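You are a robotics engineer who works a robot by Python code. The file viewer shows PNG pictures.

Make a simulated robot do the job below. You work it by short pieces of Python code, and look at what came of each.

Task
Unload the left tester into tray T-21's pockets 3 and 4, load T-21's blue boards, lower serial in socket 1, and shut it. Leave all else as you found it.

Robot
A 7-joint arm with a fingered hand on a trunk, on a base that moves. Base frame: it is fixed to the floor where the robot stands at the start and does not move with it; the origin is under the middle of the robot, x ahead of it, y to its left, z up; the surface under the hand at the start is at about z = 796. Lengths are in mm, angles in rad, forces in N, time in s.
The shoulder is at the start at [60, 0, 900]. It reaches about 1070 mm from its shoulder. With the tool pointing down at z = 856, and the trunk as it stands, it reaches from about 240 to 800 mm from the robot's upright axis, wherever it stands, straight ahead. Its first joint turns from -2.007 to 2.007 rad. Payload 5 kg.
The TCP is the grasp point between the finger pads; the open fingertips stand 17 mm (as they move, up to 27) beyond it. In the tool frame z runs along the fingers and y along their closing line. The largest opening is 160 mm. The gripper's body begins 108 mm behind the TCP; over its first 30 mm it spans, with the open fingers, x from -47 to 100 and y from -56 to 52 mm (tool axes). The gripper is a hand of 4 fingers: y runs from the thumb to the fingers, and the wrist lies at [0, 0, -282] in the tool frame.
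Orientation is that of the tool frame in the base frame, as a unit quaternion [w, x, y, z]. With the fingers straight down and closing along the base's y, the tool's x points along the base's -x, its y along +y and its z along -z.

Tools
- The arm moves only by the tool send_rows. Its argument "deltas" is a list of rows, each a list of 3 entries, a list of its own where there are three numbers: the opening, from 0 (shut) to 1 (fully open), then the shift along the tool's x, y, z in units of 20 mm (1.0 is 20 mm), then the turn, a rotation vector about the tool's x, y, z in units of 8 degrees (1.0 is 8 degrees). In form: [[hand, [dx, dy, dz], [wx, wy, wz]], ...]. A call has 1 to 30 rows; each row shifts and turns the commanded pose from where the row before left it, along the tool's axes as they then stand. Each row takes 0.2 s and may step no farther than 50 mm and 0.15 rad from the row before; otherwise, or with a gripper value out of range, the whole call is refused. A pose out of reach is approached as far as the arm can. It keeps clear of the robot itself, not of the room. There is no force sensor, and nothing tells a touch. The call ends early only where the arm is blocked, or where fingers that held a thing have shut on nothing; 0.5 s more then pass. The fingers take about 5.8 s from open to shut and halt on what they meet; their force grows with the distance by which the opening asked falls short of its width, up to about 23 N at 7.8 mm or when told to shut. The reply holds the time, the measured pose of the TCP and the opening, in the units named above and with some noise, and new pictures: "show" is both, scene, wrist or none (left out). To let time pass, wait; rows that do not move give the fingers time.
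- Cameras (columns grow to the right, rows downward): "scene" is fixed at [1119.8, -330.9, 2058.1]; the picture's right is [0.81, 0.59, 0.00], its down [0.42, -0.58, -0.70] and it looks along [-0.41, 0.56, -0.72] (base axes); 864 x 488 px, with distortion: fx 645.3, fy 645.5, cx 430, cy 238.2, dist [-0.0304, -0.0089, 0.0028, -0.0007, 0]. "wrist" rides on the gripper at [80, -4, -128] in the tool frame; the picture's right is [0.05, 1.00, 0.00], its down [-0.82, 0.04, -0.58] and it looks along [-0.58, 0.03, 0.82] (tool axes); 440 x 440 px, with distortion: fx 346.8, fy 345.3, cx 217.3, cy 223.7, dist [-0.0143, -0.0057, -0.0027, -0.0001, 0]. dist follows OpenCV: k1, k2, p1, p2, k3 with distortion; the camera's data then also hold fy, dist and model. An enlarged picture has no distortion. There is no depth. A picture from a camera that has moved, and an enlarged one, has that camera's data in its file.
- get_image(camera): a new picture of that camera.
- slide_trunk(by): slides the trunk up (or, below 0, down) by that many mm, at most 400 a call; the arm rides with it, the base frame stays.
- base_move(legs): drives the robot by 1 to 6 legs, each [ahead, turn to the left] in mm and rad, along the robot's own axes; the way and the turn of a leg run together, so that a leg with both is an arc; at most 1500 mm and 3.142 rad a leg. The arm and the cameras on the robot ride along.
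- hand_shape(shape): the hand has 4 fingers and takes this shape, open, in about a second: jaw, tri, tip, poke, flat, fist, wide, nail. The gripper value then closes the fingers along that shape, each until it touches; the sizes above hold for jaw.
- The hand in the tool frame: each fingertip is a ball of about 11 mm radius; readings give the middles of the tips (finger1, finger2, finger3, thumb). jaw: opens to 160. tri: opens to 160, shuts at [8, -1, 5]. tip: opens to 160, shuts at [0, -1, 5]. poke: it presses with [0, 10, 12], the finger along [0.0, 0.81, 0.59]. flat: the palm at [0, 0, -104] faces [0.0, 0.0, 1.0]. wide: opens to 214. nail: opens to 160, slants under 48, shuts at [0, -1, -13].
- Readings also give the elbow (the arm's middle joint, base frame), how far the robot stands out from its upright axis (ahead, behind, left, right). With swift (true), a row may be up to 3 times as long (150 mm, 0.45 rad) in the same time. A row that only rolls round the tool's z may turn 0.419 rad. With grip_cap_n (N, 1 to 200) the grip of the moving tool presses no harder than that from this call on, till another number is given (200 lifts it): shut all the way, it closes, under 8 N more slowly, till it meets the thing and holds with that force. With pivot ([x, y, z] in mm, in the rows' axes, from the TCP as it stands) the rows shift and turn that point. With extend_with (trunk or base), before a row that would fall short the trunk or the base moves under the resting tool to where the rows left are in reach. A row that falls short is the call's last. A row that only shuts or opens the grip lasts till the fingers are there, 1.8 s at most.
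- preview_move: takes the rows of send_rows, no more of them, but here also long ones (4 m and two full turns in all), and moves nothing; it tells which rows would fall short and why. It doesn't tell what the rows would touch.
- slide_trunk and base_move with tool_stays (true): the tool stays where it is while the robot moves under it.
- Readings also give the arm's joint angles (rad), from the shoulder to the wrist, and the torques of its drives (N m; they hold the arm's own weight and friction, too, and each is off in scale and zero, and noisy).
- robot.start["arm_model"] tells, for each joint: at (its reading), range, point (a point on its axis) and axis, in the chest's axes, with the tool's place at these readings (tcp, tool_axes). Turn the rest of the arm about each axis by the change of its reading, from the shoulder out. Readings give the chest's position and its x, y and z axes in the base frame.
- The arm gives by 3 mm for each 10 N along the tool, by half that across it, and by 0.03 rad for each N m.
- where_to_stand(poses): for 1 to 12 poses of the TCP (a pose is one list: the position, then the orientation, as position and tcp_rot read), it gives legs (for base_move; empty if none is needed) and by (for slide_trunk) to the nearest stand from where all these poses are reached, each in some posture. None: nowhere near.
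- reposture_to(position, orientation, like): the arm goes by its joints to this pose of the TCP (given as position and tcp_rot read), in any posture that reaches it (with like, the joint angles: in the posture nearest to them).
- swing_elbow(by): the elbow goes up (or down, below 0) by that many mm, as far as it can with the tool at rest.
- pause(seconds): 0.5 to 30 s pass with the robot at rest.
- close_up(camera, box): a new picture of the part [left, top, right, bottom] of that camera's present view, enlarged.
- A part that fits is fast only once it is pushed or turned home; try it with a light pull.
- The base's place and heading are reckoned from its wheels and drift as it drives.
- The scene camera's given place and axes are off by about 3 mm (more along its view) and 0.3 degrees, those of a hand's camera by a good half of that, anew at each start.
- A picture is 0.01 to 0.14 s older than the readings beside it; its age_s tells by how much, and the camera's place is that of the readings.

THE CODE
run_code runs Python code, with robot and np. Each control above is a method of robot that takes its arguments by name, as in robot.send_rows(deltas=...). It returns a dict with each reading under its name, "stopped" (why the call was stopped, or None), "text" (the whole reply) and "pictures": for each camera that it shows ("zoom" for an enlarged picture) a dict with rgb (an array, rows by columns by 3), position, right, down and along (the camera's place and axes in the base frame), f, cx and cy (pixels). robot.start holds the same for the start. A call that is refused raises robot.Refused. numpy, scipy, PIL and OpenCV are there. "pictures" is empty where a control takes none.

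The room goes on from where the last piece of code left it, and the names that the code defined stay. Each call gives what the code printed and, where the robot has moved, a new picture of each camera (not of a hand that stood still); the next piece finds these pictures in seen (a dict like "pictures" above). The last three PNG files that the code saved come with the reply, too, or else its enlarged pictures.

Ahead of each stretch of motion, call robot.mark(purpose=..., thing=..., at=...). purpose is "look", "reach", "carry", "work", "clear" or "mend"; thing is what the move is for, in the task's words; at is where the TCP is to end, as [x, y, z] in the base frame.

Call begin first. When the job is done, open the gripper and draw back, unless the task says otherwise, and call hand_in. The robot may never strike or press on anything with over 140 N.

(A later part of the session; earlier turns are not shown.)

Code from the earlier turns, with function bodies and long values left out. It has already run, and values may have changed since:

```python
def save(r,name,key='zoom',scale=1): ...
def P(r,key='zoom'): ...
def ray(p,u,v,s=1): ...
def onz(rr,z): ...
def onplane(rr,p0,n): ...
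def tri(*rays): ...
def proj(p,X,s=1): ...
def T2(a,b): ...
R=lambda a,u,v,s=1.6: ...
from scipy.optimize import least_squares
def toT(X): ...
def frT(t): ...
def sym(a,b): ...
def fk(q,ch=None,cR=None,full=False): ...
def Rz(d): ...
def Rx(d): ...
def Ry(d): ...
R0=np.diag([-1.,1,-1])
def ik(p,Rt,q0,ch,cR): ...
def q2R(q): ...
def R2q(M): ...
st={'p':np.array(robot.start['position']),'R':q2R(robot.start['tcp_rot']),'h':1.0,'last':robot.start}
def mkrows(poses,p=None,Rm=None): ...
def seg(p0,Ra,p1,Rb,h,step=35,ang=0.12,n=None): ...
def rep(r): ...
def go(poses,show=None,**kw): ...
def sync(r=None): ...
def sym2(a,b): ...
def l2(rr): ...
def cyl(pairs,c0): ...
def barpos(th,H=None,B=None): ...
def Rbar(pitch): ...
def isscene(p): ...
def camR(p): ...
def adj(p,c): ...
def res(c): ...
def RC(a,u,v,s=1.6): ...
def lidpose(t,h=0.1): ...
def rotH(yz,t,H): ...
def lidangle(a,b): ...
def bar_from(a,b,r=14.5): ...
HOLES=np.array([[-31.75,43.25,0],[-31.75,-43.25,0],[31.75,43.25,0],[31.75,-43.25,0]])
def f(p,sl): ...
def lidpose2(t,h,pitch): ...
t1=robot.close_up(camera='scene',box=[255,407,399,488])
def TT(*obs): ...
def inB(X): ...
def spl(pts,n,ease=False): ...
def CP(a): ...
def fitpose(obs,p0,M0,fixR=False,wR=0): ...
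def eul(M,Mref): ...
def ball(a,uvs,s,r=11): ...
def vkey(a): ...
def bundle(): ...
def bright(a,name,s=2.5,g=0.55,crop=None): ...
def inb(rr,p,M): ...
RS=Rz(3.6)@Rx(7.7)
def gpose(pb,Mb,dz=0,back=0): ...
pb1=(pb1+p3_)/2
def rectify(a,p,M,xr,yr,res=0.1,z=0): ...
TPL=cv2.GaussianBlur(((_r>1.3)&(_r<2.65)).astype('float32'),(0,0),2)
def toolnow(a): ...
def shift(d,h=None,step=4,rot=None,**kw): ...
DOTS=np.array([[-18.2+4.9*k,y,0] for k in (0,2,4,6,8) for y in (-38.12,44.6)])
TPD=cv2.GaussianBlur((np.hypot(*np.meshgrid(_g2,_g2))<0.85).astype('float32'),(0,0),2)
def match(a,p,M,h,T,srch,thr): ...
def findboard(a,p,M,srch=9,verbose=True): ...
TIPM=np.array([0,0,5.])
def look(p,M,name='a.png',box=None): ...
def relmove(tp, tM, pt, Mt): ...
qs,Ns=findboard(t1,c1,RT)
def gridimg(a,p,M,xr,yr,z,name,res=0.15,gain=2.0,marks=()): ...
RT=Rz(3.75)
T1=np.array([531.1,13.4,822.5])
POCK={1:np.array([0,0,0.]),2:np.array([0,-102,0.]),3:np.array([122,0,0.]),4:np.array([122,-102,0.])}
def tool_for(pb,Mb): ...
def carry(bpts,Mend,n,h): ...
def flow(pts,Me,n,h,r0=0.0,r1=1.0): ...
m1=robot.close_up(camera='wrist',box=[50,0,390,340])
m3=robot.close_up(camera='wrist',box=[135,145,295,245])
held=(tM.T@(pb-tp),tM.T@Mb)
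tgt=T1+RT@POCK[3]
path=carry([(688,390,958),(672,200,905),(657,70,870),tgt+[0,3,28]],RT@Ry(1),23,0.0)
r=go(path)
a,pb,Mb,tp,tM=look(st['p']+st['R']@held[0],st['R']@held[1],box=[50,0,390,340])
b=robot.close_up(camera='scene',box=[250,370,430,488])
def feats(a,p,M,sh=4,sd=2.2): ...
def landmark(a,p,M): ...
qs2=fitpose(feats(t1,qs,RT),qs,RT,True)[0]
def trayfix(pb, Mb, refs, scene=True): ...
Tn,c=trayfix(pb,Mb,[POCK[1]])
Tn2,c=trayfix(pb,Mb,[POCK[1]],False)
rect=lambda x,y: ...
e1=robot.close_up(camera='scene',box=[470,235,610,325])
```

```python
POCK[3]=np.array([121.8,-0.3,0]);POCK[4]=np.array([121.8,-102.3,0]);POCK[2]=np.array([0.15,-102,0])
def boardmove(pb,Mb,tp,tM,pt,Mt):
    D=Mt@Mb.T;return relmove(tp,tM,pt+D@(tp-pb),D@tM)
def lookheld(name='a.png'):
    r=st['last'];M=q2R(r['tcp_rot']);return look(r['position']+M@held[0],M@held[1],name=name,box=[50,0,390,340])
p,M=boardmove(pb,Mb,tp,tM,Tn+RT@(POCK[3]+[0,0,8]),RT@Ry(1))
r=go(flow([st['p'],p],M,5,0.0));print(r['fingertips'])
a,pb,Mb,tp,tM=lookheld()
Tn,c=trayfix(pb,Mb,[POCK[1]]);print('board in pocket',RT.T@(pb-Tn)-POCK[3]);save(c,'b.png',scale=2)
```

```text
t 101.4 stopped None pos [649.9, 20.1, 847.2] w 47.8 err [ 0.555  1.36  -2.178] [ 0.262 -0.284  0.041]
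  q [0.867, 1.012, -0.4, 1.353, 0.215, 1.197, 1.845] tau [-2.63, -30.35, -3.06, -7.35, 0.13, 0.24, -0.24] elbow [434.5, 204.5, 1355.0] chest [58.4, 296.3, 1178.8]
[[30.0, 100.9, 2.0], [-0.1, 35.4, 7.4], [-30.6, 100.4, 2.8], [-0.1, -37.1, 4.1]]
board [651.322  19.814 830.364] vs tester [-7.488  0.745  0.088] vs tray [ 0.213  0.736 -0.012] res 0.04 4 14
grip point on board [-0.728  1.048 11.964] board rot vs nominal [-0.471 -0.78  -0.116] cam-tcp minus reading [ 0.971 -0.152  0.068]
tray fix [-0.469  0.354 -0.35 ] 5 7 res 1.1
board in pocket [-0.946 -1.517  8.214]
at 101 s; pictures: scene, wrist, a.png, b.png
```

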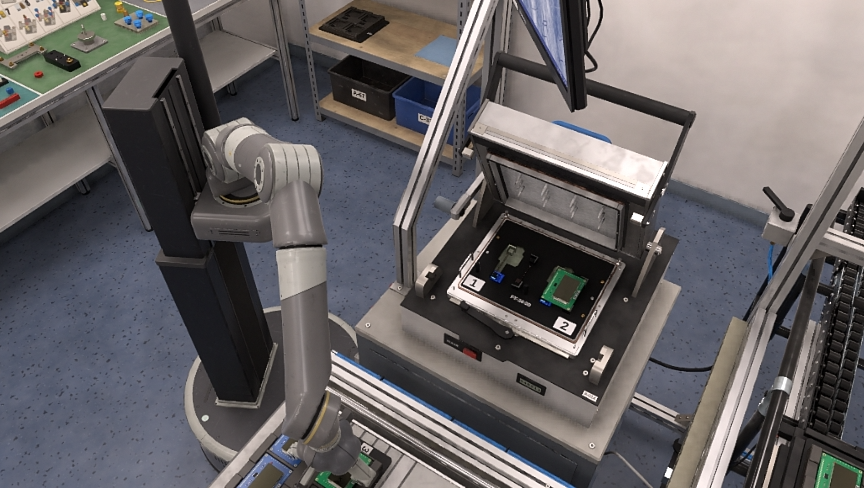

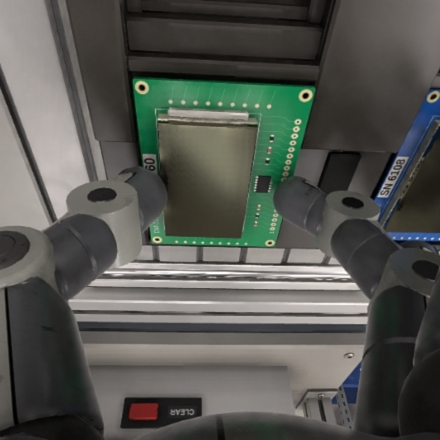

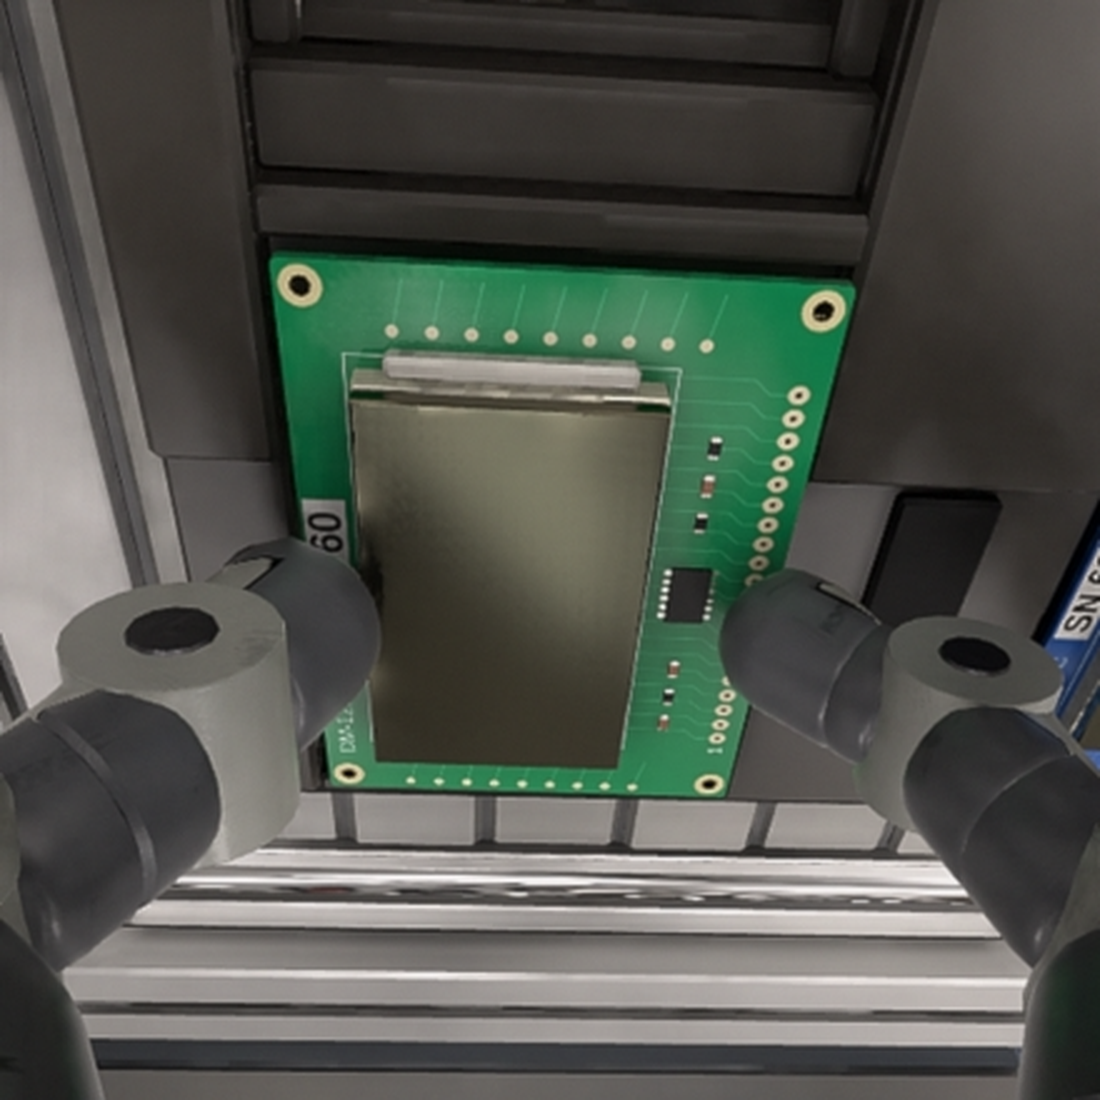

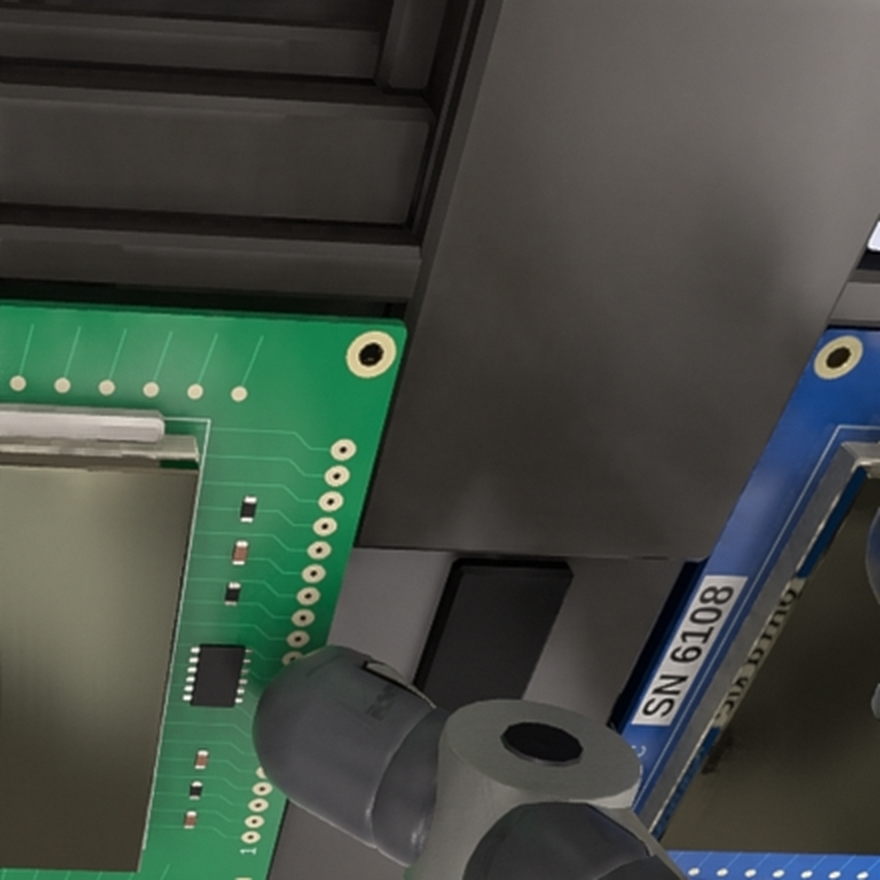

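```python
p,M=boardmove(pb,Mb,tp,tM,Tn+RT@(POCK[3]+[0,0,3.2]),RT@Ry(2.5))
r=go(flow([st['p'],(st['p']+p)/2+RT@[0.4,0.6,0.5],p],M,4,0.0,0,0.75));print(r['fingertips'])
a,pb,Mb,tp,tM=lookheld()
Tn,c=trayfix(pb,Mb,[POCK[1]]);print('board in pocket',RT.T@(pb-Tn)-POCK[3]);save(c,'b.png',scale=2)
```

```text
t 102.5 stopped None pos [653.1, 19.6, 845.6] w 48.4 err [ 2.395 -0.812  1.231] [-0.193 -0.515  0.085]
  q [0.85, 1.033, -0.415, 1.319, 0.19, 1.227, 1.869] tau [-2.61, -26.21, -2.49, -4.89, -0.06, 0.11, -0.23] elbow [439.1, 204.1, 1343.5] chest [57.9, 296.5, 1178.8]
[[30.0, 100.9, 2.0], [-0.1, 35.4, 7.4], [-30.6, 100.4, 2.8], [0.9, -35.9, 4.4]]
board [653.916  20.748 829.32 ] vs tester [-8.084  1.919 -0.111] vs tray [-0.382  1.921 -0.132] res 0.03 4 14
grip point on board [-0.14   1.115 11.747] board rot vs nominal [-0.423 -1.207 -0.215] cam-tcp minus reading [1.315 1.589 0.388]
tray fix [0.036 0.367 0.461] 5 6 res 1.7
board in pocket [ 1.197 -0.767  6.358]
at 103 s; pictures: scene, wrist, a.png, b.png
```

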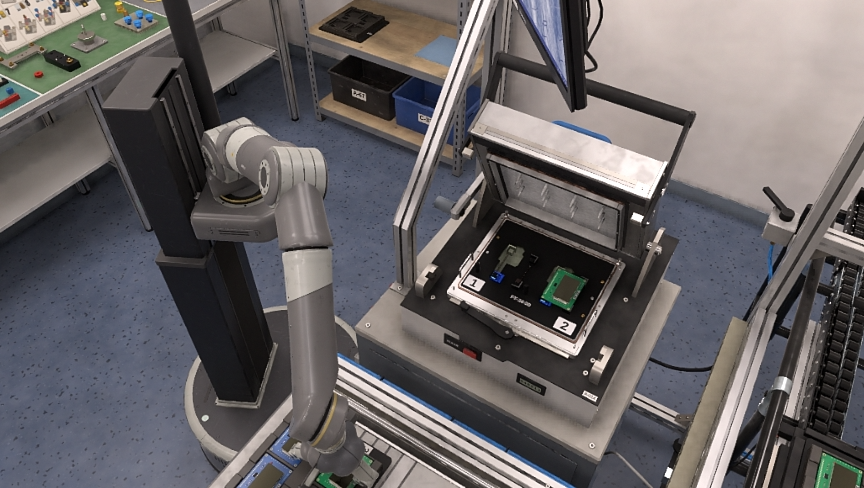

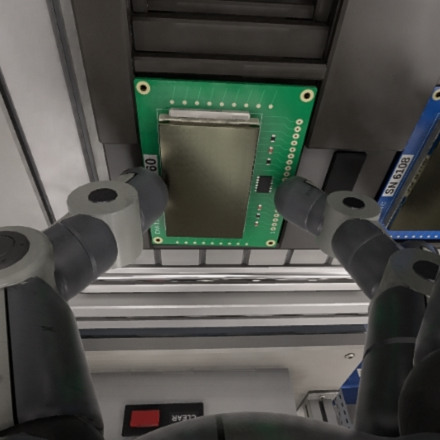

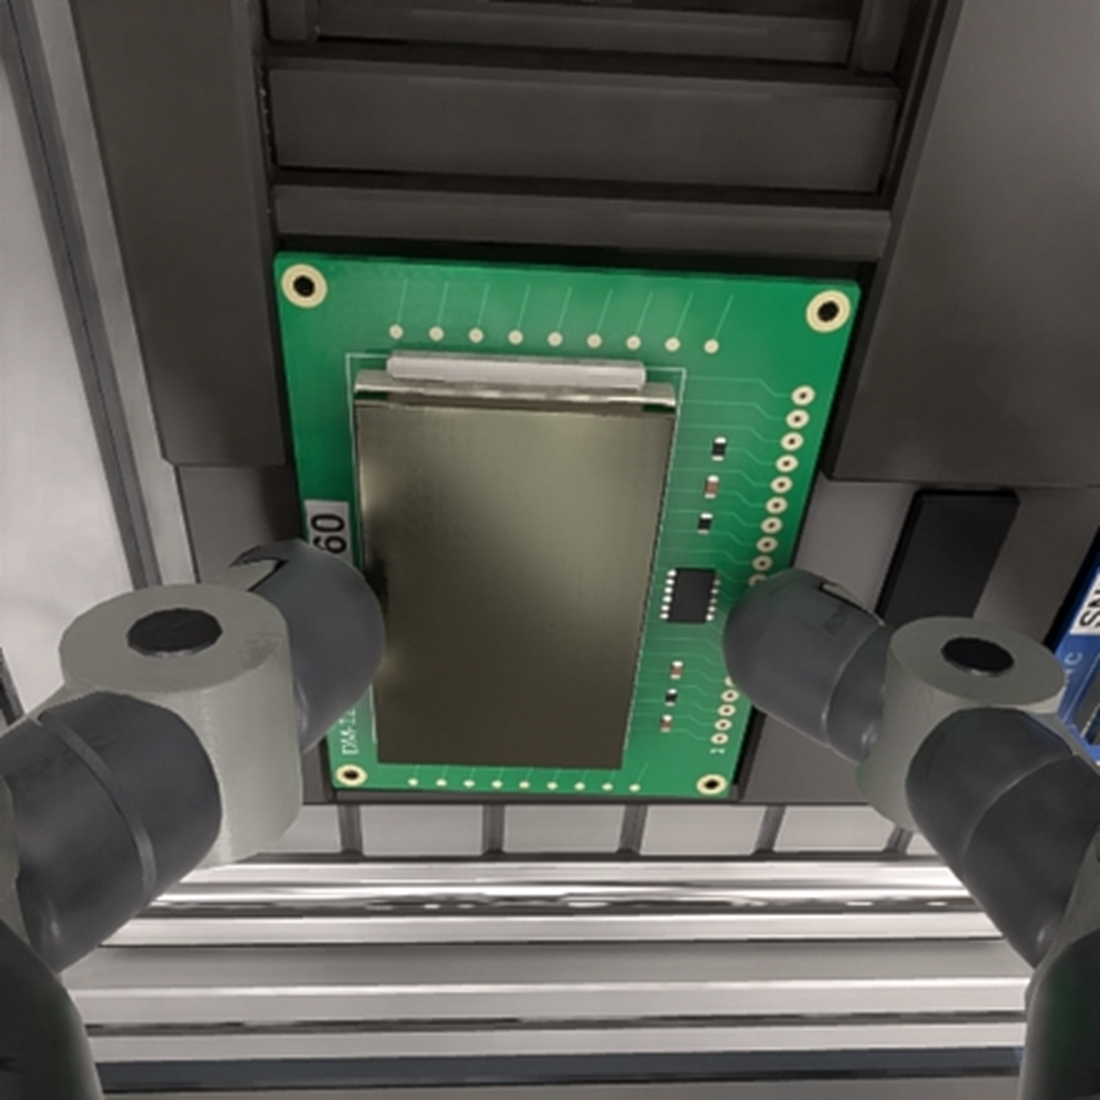

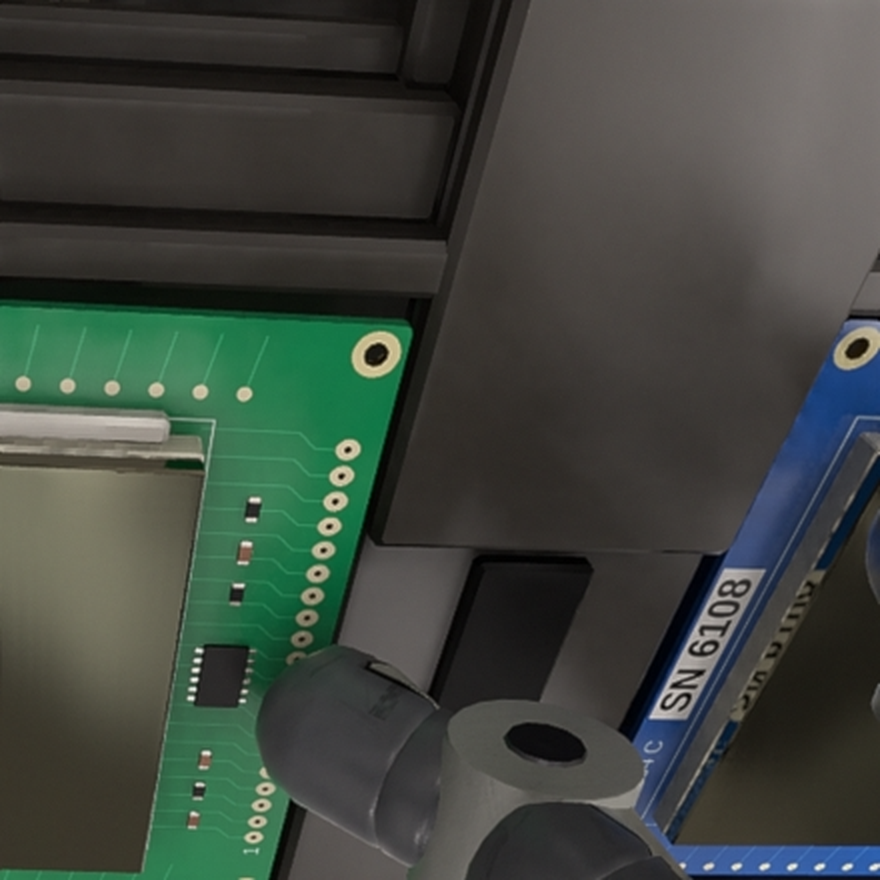

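```python
p0=st['p'];M=st['R']
r=go([(p0+RT@[-0.6,0.3,1.4],M,0),(p0+RT@[-1.3,0.5,1.4],M,0)]);print(r['fingertips'])
a,pb,Mb,tp,tM=lookheld()
Tn,c=trayfix(pb,Mb,[POCK[1]]);print('board in pocket',RT.T@(pb-Tn)-POCK[3])
```

```text
t 103.2 stopped None pos [652.7, 20.3, 846.3] w 48.5 err [ 3.325 -0.526  0.531] [ 0.056 -0.579 -0.008]
  q [0.85, 1.031, -0.415, 1.323, 0.19, 1.227, 1.868] tau [-1.08, -28.98, -3.61, -5.0, -0.43, 0.3, -0.23] elbow [438.0, 208.2, 1345.5] chest [58.4, 296.4, 1178.7]
[[30.0, 100.9, 2.0], [-0.1, 35.4, 7.4], [-30.6, 100.4, 2.8], [0.9, -35.9, 4.4]]
board [651.341  21.022 829.494] vs tester [-7.922  2.19  -0.057] vs tray [-0.22   2.188 -0.06 ] res 0.04 4 14
grip point on board [-0.386  1.119 11.796] board rot vs nominal [-0.387 -1.026 -0.184] cam-tcp minus reading [-1.039  1.112 -0.08 ]
tray fix [-1.679  0.317  0.523] 5 6 res 1.3
board in pocket [ 0.361 -0.276  6.471]
at 103 s; pictures: scene, wrist, a.png
```

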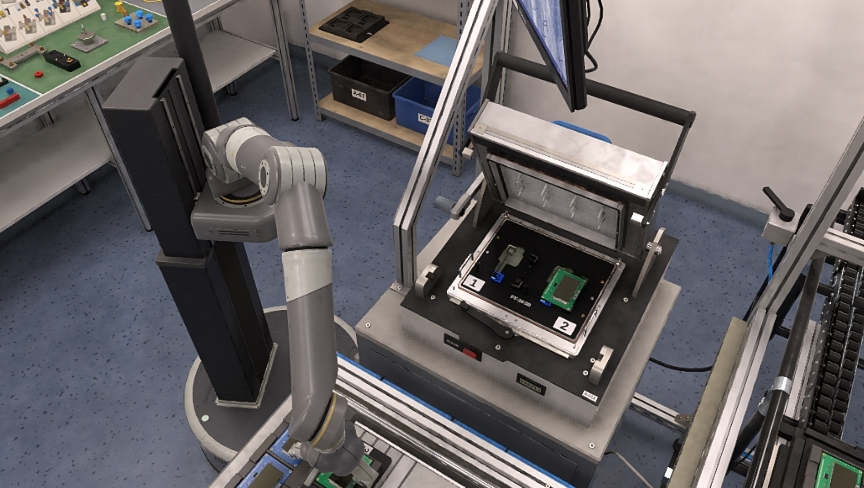

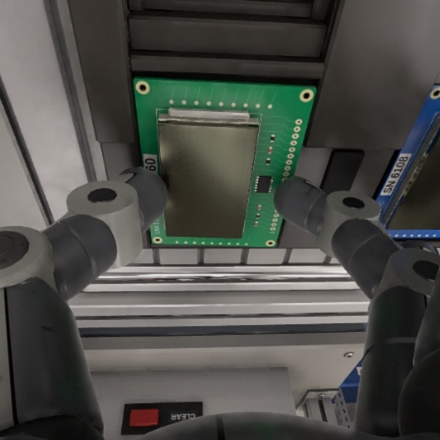

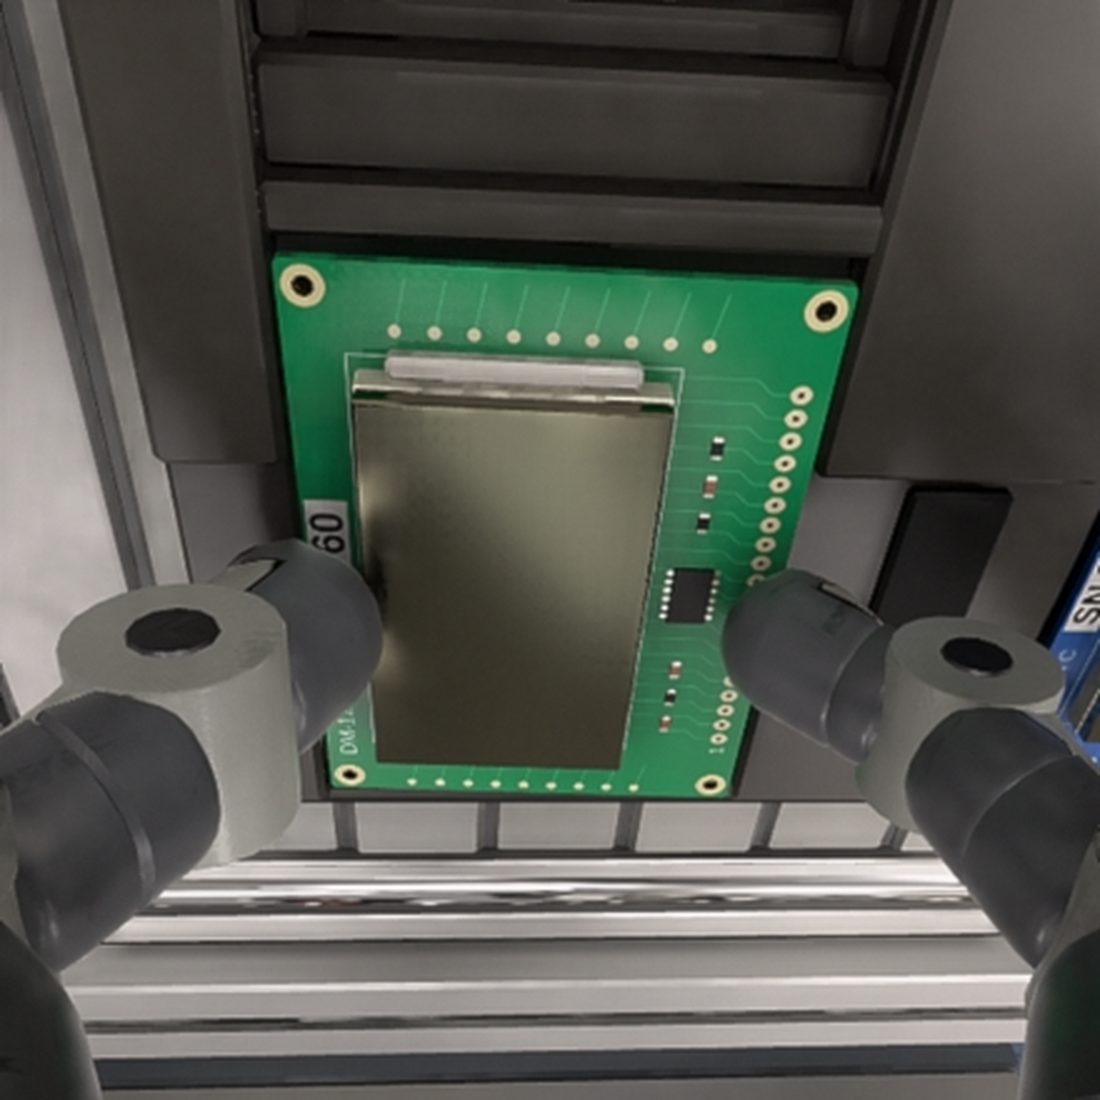

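```python
r=shift(RT@[-0.2,0.1,-2.2],step=1.2);print(r['fingertips'])
a,pb,Mb,tp,tM=lookheld()
Tn,c=trayfix(pb,Mb,[POCK[1]]);print('board in pocket',RT.T@(pb-Tn)-POCK[3])
b=robot.close_up(camera='scene',box=[270,407,414,488]);bright(b,'b.png',1.6,.8)
```

```text
t 103.8 stopped None pos [652.3, 20.2, 846.1] w 48.5 err [ 3.131 -0.713  2.531] [ 0.061 -0.592  0.153]
  q [0.852, 1.03, -0.414, 1.326, 0.194, 1.223, 1.864] tau [-1.03, -26.78, -3.16, -4.34, -0.55, -0.1, -0.22] elbow [436.3, 207.0, 1347.6] chest [58.2, 296.6, 1178.8]
[[30.0, 100.9, 2.0], [-0.1, 35.4, 7.4], [-30.6, 100.4, 2.8], [0.9, -35.9, 4.4]]
board [651.128  20.907 829.38 ] vs tester [-7.933  2.027  0.009] vs tray [-0.231  2.021 -0.005] res 0.04 4 14
grip point on board [-0.411  1.125 11.767] board rot vs nominal [-0.389 -1.037 -0.185] cam-tcp minus reading [-0.928  1.101 -0.021]
tray fix [-1.636  0.387  0.43 ] 5 6 res 1.2
board in pocket [ 0.098 -0.446  6.451]
at 104 s; pictures: scene, wrist, a.png, b.png
```

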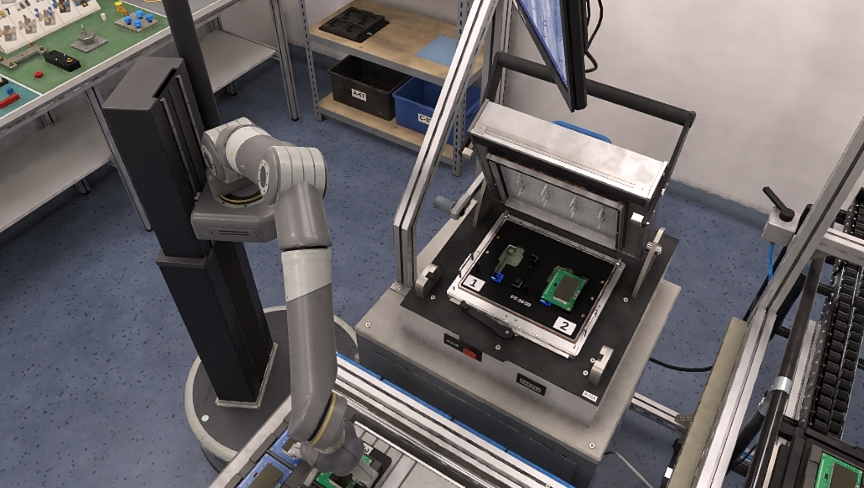

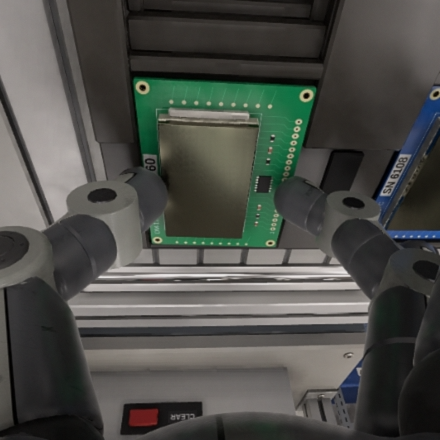

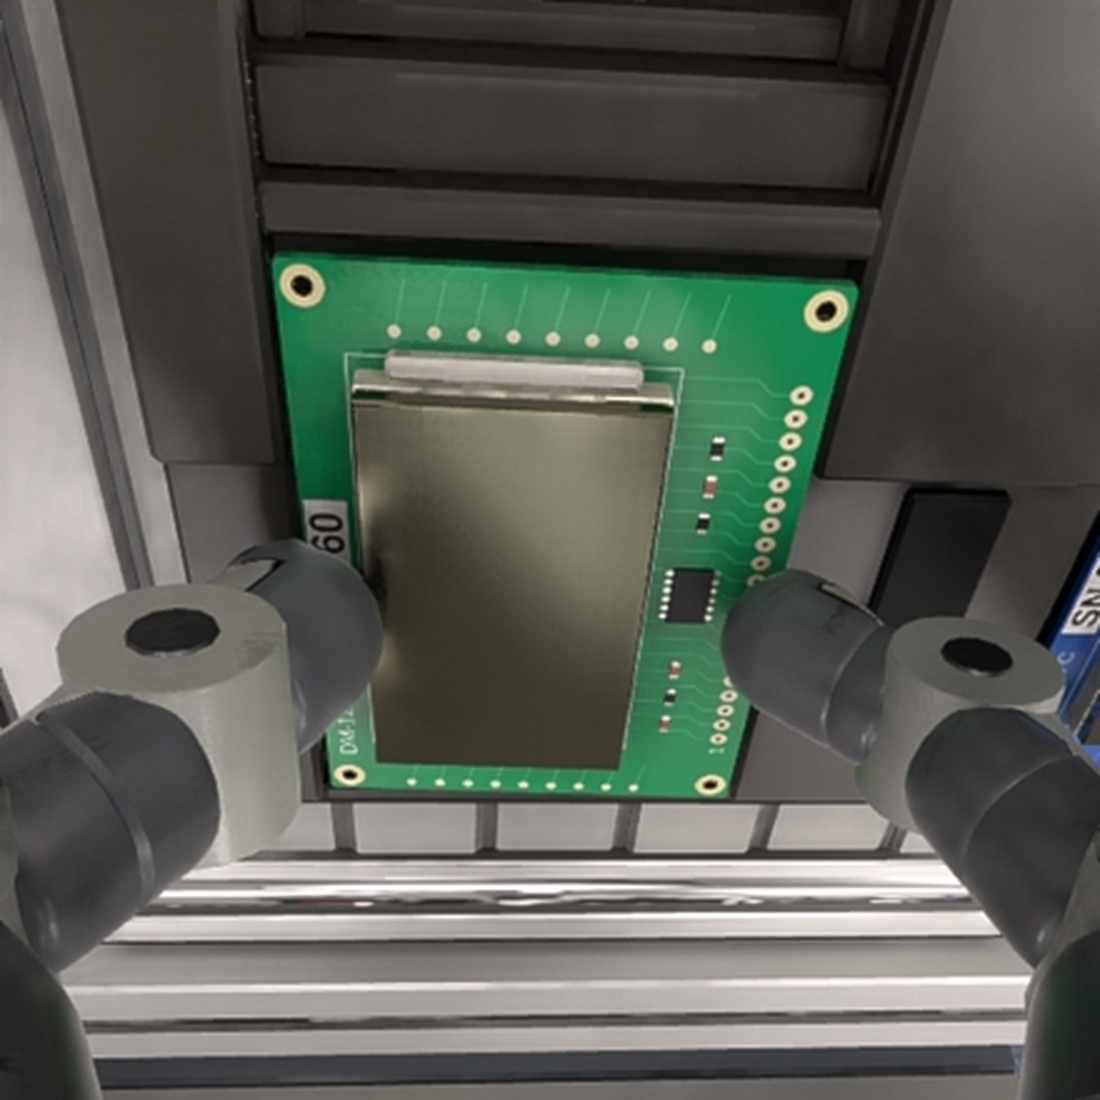

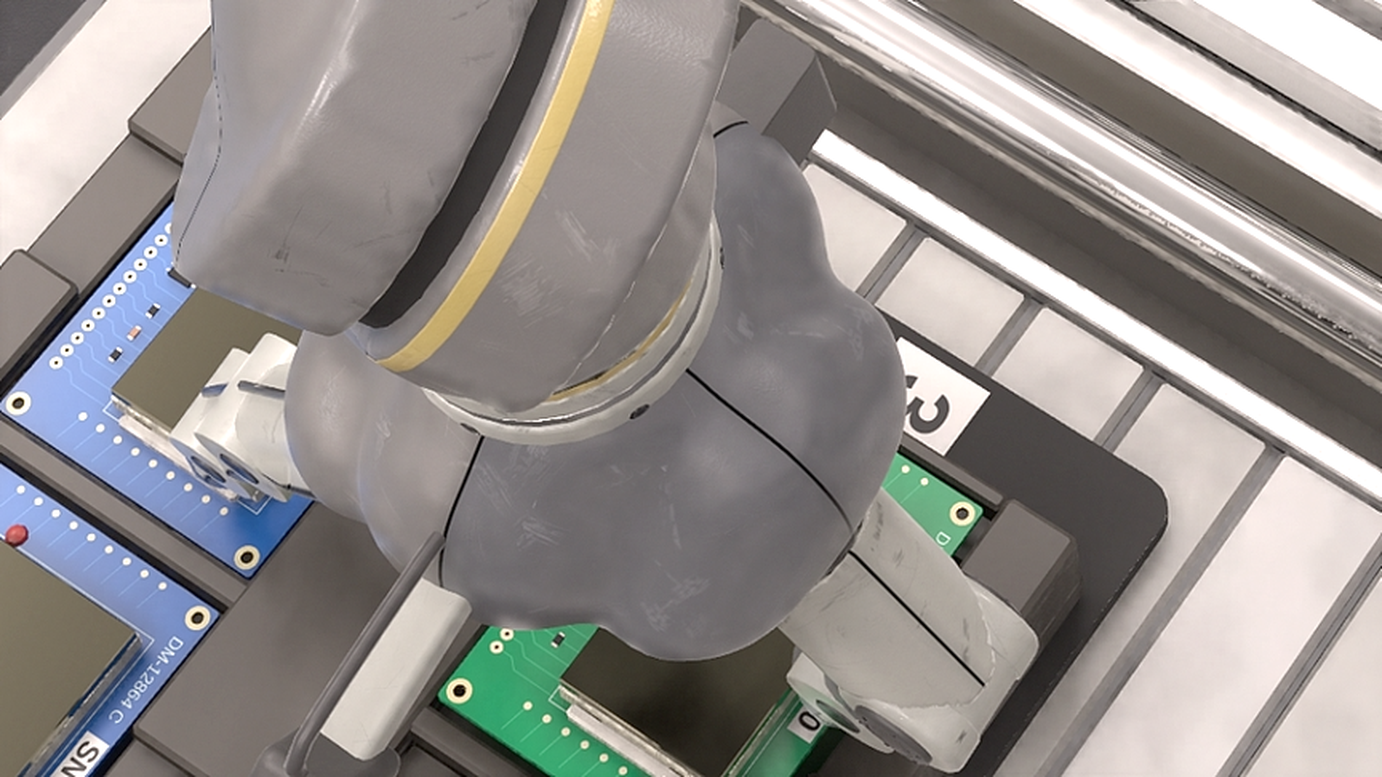

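```python
robot.mark(purpose='clear',thing="green board in pocket 3",at=st['p'].tolist())
p=st['p']+RT@[0.7,0.3,2.0]
r=go([(p,st['R'],0.0),(p,st['R'],0.36)]);print(r['fingertips'])
a,pb,Mb,tp,tM=look(Tn+RT@POCK[3],RT,box=[50,0,390,340])
Tn,c=trayfix(pb,Mb,[POCK[1]]);print('board in pocket',RT.T@(pb-Tn)-POCK[3])
```

```text
t 105.0 stopped None pos [650.8, 19.1, 846.8] w 57.0 err [ 0.952 -2.158  1.231] [ 0.128 -0.483 -0.166]
  q [0.85, 1.031, -0.417, 1.321, 0.188, 1.23, 1.866] tau [-2.7, -28.6, -2.38, -6.0, 0.2, -0.19, -0.25] elbow [439.0, 207.9, 1346.3] chest [58.0, 296.5, 1178.8]
[[29.2, 125.6, -15.0], [-0.2, 39.4, 5.9], [-30.8, 124.0, -14.0], [-0.1, -40.3, 3.6]]
board [651.428  20.749 822.739] vs tester [-7.413  0.035 -0.184] vs tray [ 0.287  0.047 -0.331] res 0.04 4 14
grip point on board [-0.413  0.676 19.467] board rot vs nominal [ 0.127 -3.303 -0.297] cam-tcp minus reading [0.538 1.426 0.336]
tray fix [-0.922  0.575  0.988] 4 7 res 2.2
board in pocket [-0.327 -0.812 -0.749]
at 105 s; pictures: scene, wrist, a.png
```

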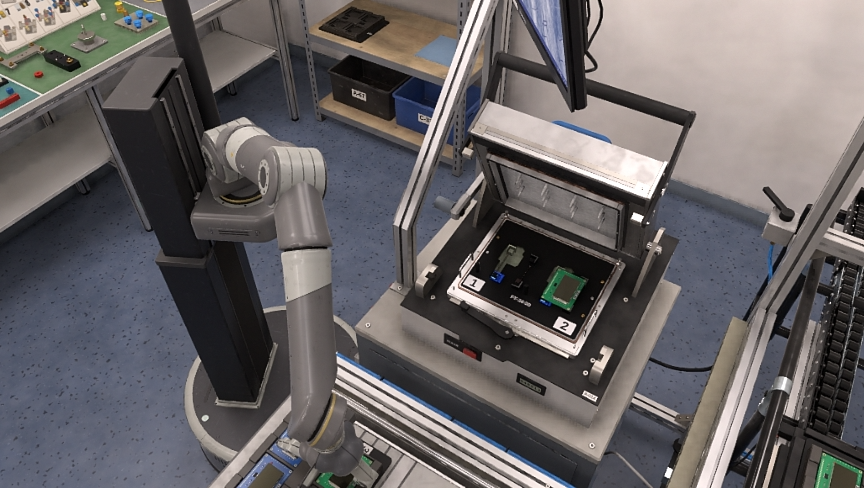

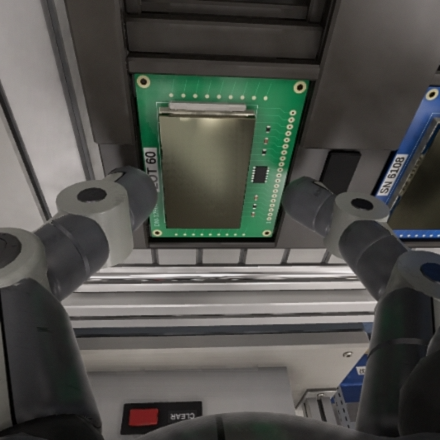

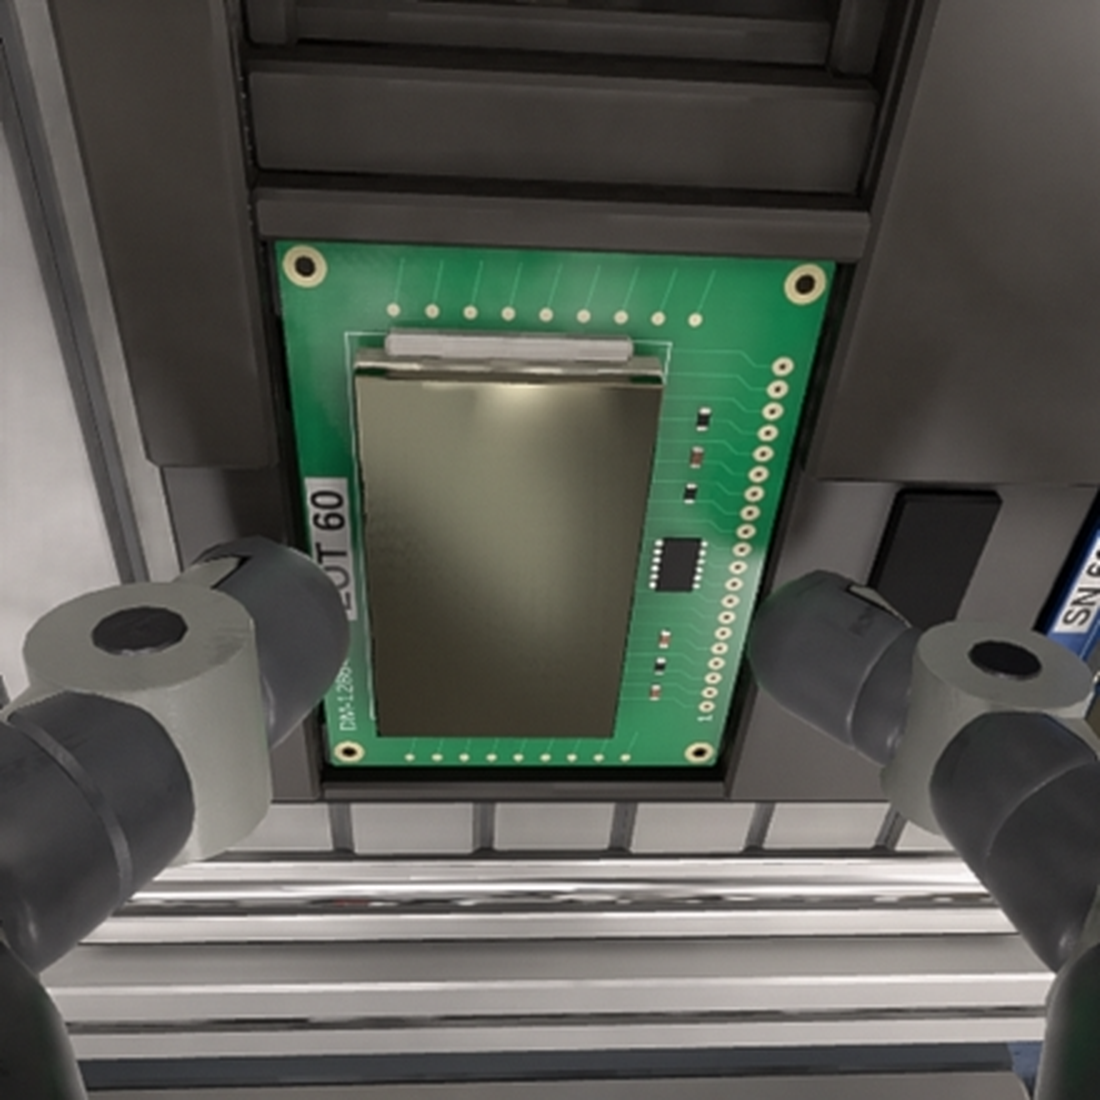

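```python
a3,pb3,Mb3=a,pb,Mb
pm,Mm,e=fitpose(feats(m1,np.array([691.089,594.111,923.456]),RS@Rz(2.03),2),pb1,RS@Rz(2.03),True);print(pm,e)
tpm,tMm=toolnow(m3)
def refl(rr,h=7.8):
    X=onplane(rr,pm+Mm[:,2]*h,Mm[:,2]);d=rr[1]-2*(rr[1]@Mm[:,2])*Mm[:,2];return X,d
for n,rr in [('thumb refl rear',refl(RC(m3,372,182,3))),('finger refl rear',refl(RC(m3,815,166,3))),('thumb vertex',RC(m3,405,435,3)),('thumb v2',RC(m3,300,448,3)),('finger vertex',RC(m3,885,481,3))]:
    o,d=inb(rr,tpm,tMm);print(n,[ (o+d*(x-o[0])/d[0]).round(1) for x in ((-9,-7,-5,-3) if 'refl' in n else (3,5,7,9,11))])
gridimg(a3,pb3,Mb3,(-90,70),(-65,60),3,'a.png',res=0.13,gain=2)
n1=robot.close_up(camera='wrist',box=[85,120,175,210]);bright(n1,'b.png',2,.7)
n2=robot.close_up(camera='wrist',box=[270,130,380,240]);bright(n2,'c.png',2,.7)
```

```text
[691.073 594.138 923.404] 0.1494505119925762
thumb refl rear [array([ -9. , -21. ,  15.1]), array([ -7. , -21. ,  17.8]), array([ -5. , -21. ,  20.5]), array([ -3. , -21.1,  23.2])]
finger refl rear [array([-9., 13., 13.]), array([-7. , 12.5, 15.7]), array([-5. , 12. , 18.5]), array([-3. , 11.4, 21.2])]
thumb vertex [array([  3. , -17.9,  28. ]), array([  5. , -17.6,  24. ]), array([  7. , -17.3,  19.9]), array([  9. , -17. ,  15.9]), array([ 11. , -16.7,  11.9])]
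thumb v2 [array([  3. , -24. ,  25.6]), array([  5. , -23.5,  21.7]), array([  7. , -23.1,  17.7]), array([  9. , -22.6,  13.7]), array([ 11. , -22.1,   9.8])]
finger vertex [array([ 3. , 11.2, 24.8]), array([ 5. , 10.7, 20.9]), array([ 7. , 10.3, 16.9]), array([ 9. ,  9.8, 13. ]), array([11. ,  9.4,  9. ])]
at 105 s; pictures: a.png, b.png, c.png
```

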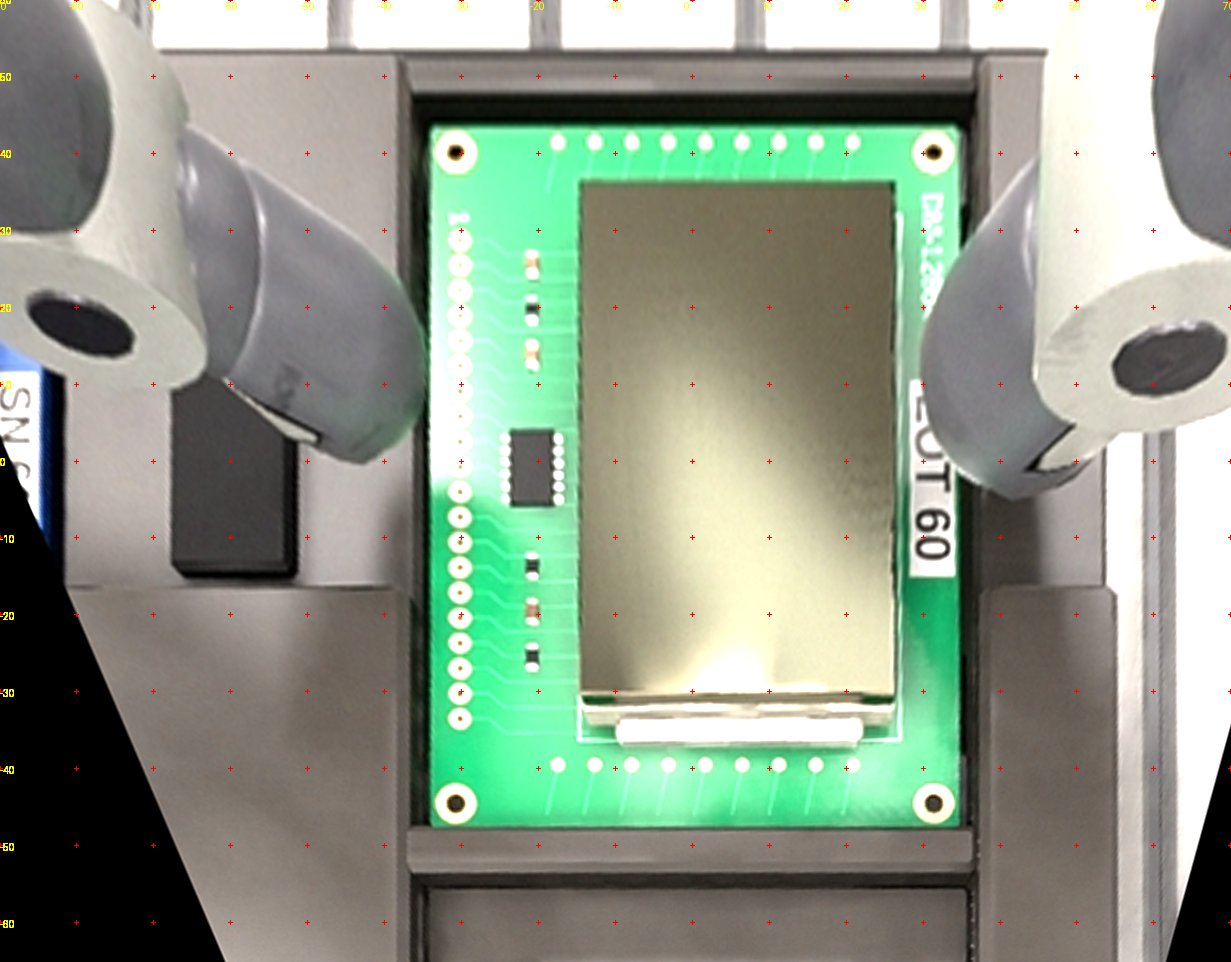

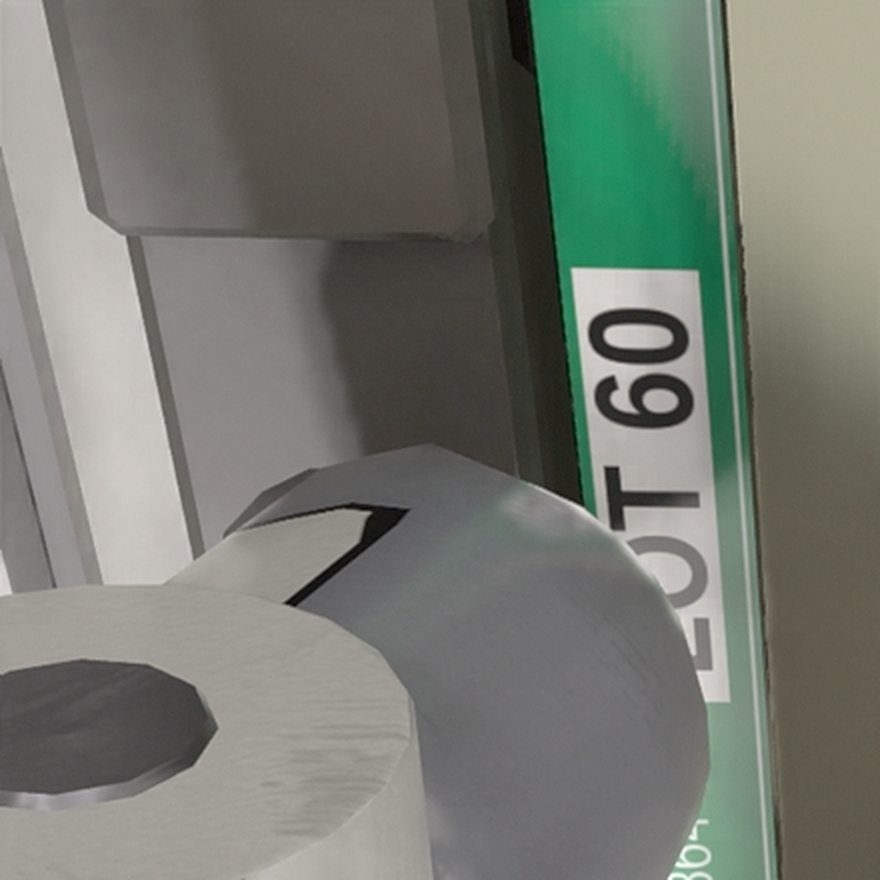

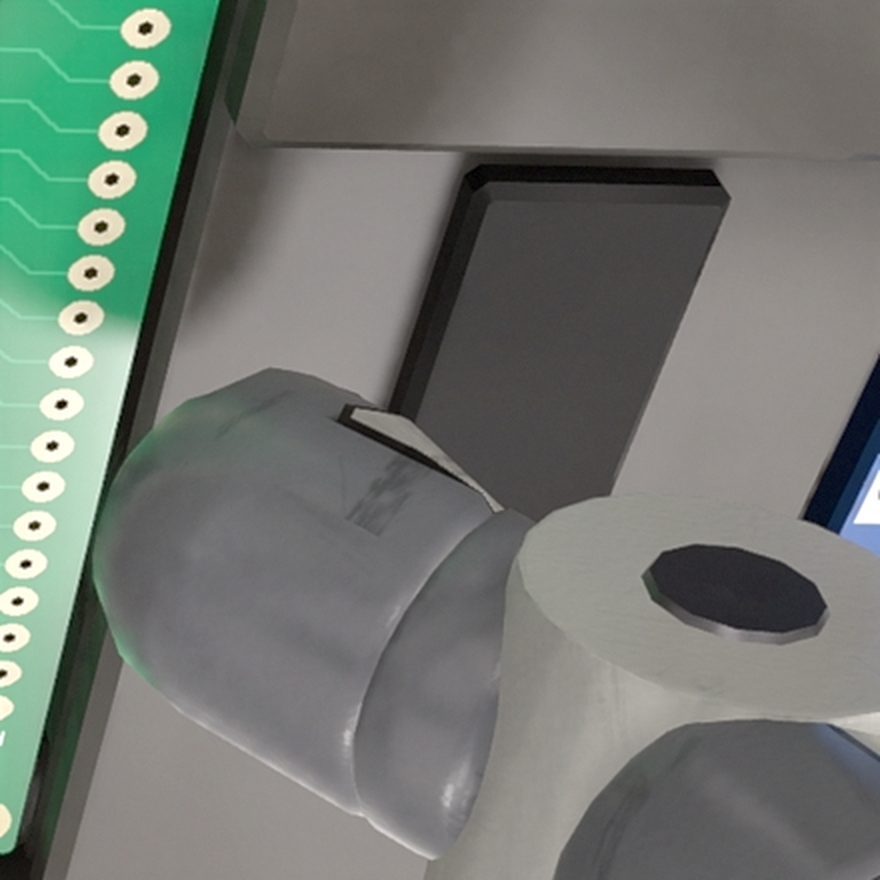

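```python
S1=np.array([680.9,603.7,920.4]);S2=S1+RS@[128,0,0]
G=Ry(0.3)@Rx(9)@Rz(90)@R0;CG=np.array([-0.5,0.8,12.0])
def grip_pose(pb,Mb,dz=0,C=None):
    M=Mb@G;return pb+Mb@((CG if C is None else C)+[0,0,dz])-M@TIPM,M
p,M=grip_pose(S2,RS,12);p=p-[0,2,0]
path=flow([st['p'],st['p']+[2,6,35],(690,180,945),(770,400,995),(802,540,990),p+[0,-18,20],p],M,26,0.36,0.1,0.8)
print(max(np.linalg.norm(x[1])*20 for x in mkrows(path)),[toT(x[0]-282*x[1][:,2]).round() for x in path[-8:]])
pv=robot.preview_move(deltas=mkrows(path));print(pv['text'])
if pv['text'].startswith('every'):
    robot.mark(purpose='reach',thing="green board in socket 2",at=grip_pose(S2,RS)[0].tolist())
    r=go(path);print(r['fingertips'])
    a,pb,Mb,tp,tM=look(S2,RS)
    b=robot.close_up(camera='scene',box=[255,407,399,488]);bright(b,'b.png',1.6,.8)
```

```text
35.87640141930382 [array([  52.,   -4., 1264.]), array([  59.,   21., 1262.]), array([  64.,   43., 1260.]), array([  69.,   65., 1255.]), array([  73.,   83., 1245.]), array([  74.,   96., 1236.]), array([  75.,  104., 1226.]), array([  75.,  110., 1219.])]
every row is in reach
fingertips at the last pose, as now bent (base frame): [[686.0, 566.0, 955.0], [770.0, 606.0, 944.0], [683.0, 623.0, 972.0], [850.0, 611.0, 945.0]]
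t 110.7 stopped None pos [809.6, 604.9, 948.7] w 57.4 err [ 1.183 -0.955 -0.38 ] [-0.18   0.049  0.097]
  q [0.115, 1.08, -0.356, 0.915, 0.243, 1.415, 2.686] tau [-2.14, -34.62, -1.63, -9.08, 0.63, 0.17, -0.24] elbow [439.0, 465.4, 1329.0] chest [57.2, 295.9, 1179.3]
[[29.2, 125.6, -15.0], [-0.2, 39.4, 5.9], [-30.8, 124.0, -14.0], [-0.2, -42.1, 3.8]]
board [808.71  611.961 920.006] vs tester [ 0.026  0.081 -0.076] vs tray [ 7.726  0.076 -0.221] res 0.03 4 14
grip point on board [-0.669 -0.786 23.931] board rot vs nominal [ 0.117 -0.014 -0.107] cam-tcp minus reading [-1.15   1.609 -0.294]
at 111 s; pictures: scene, wrist, a.png, b.png
```

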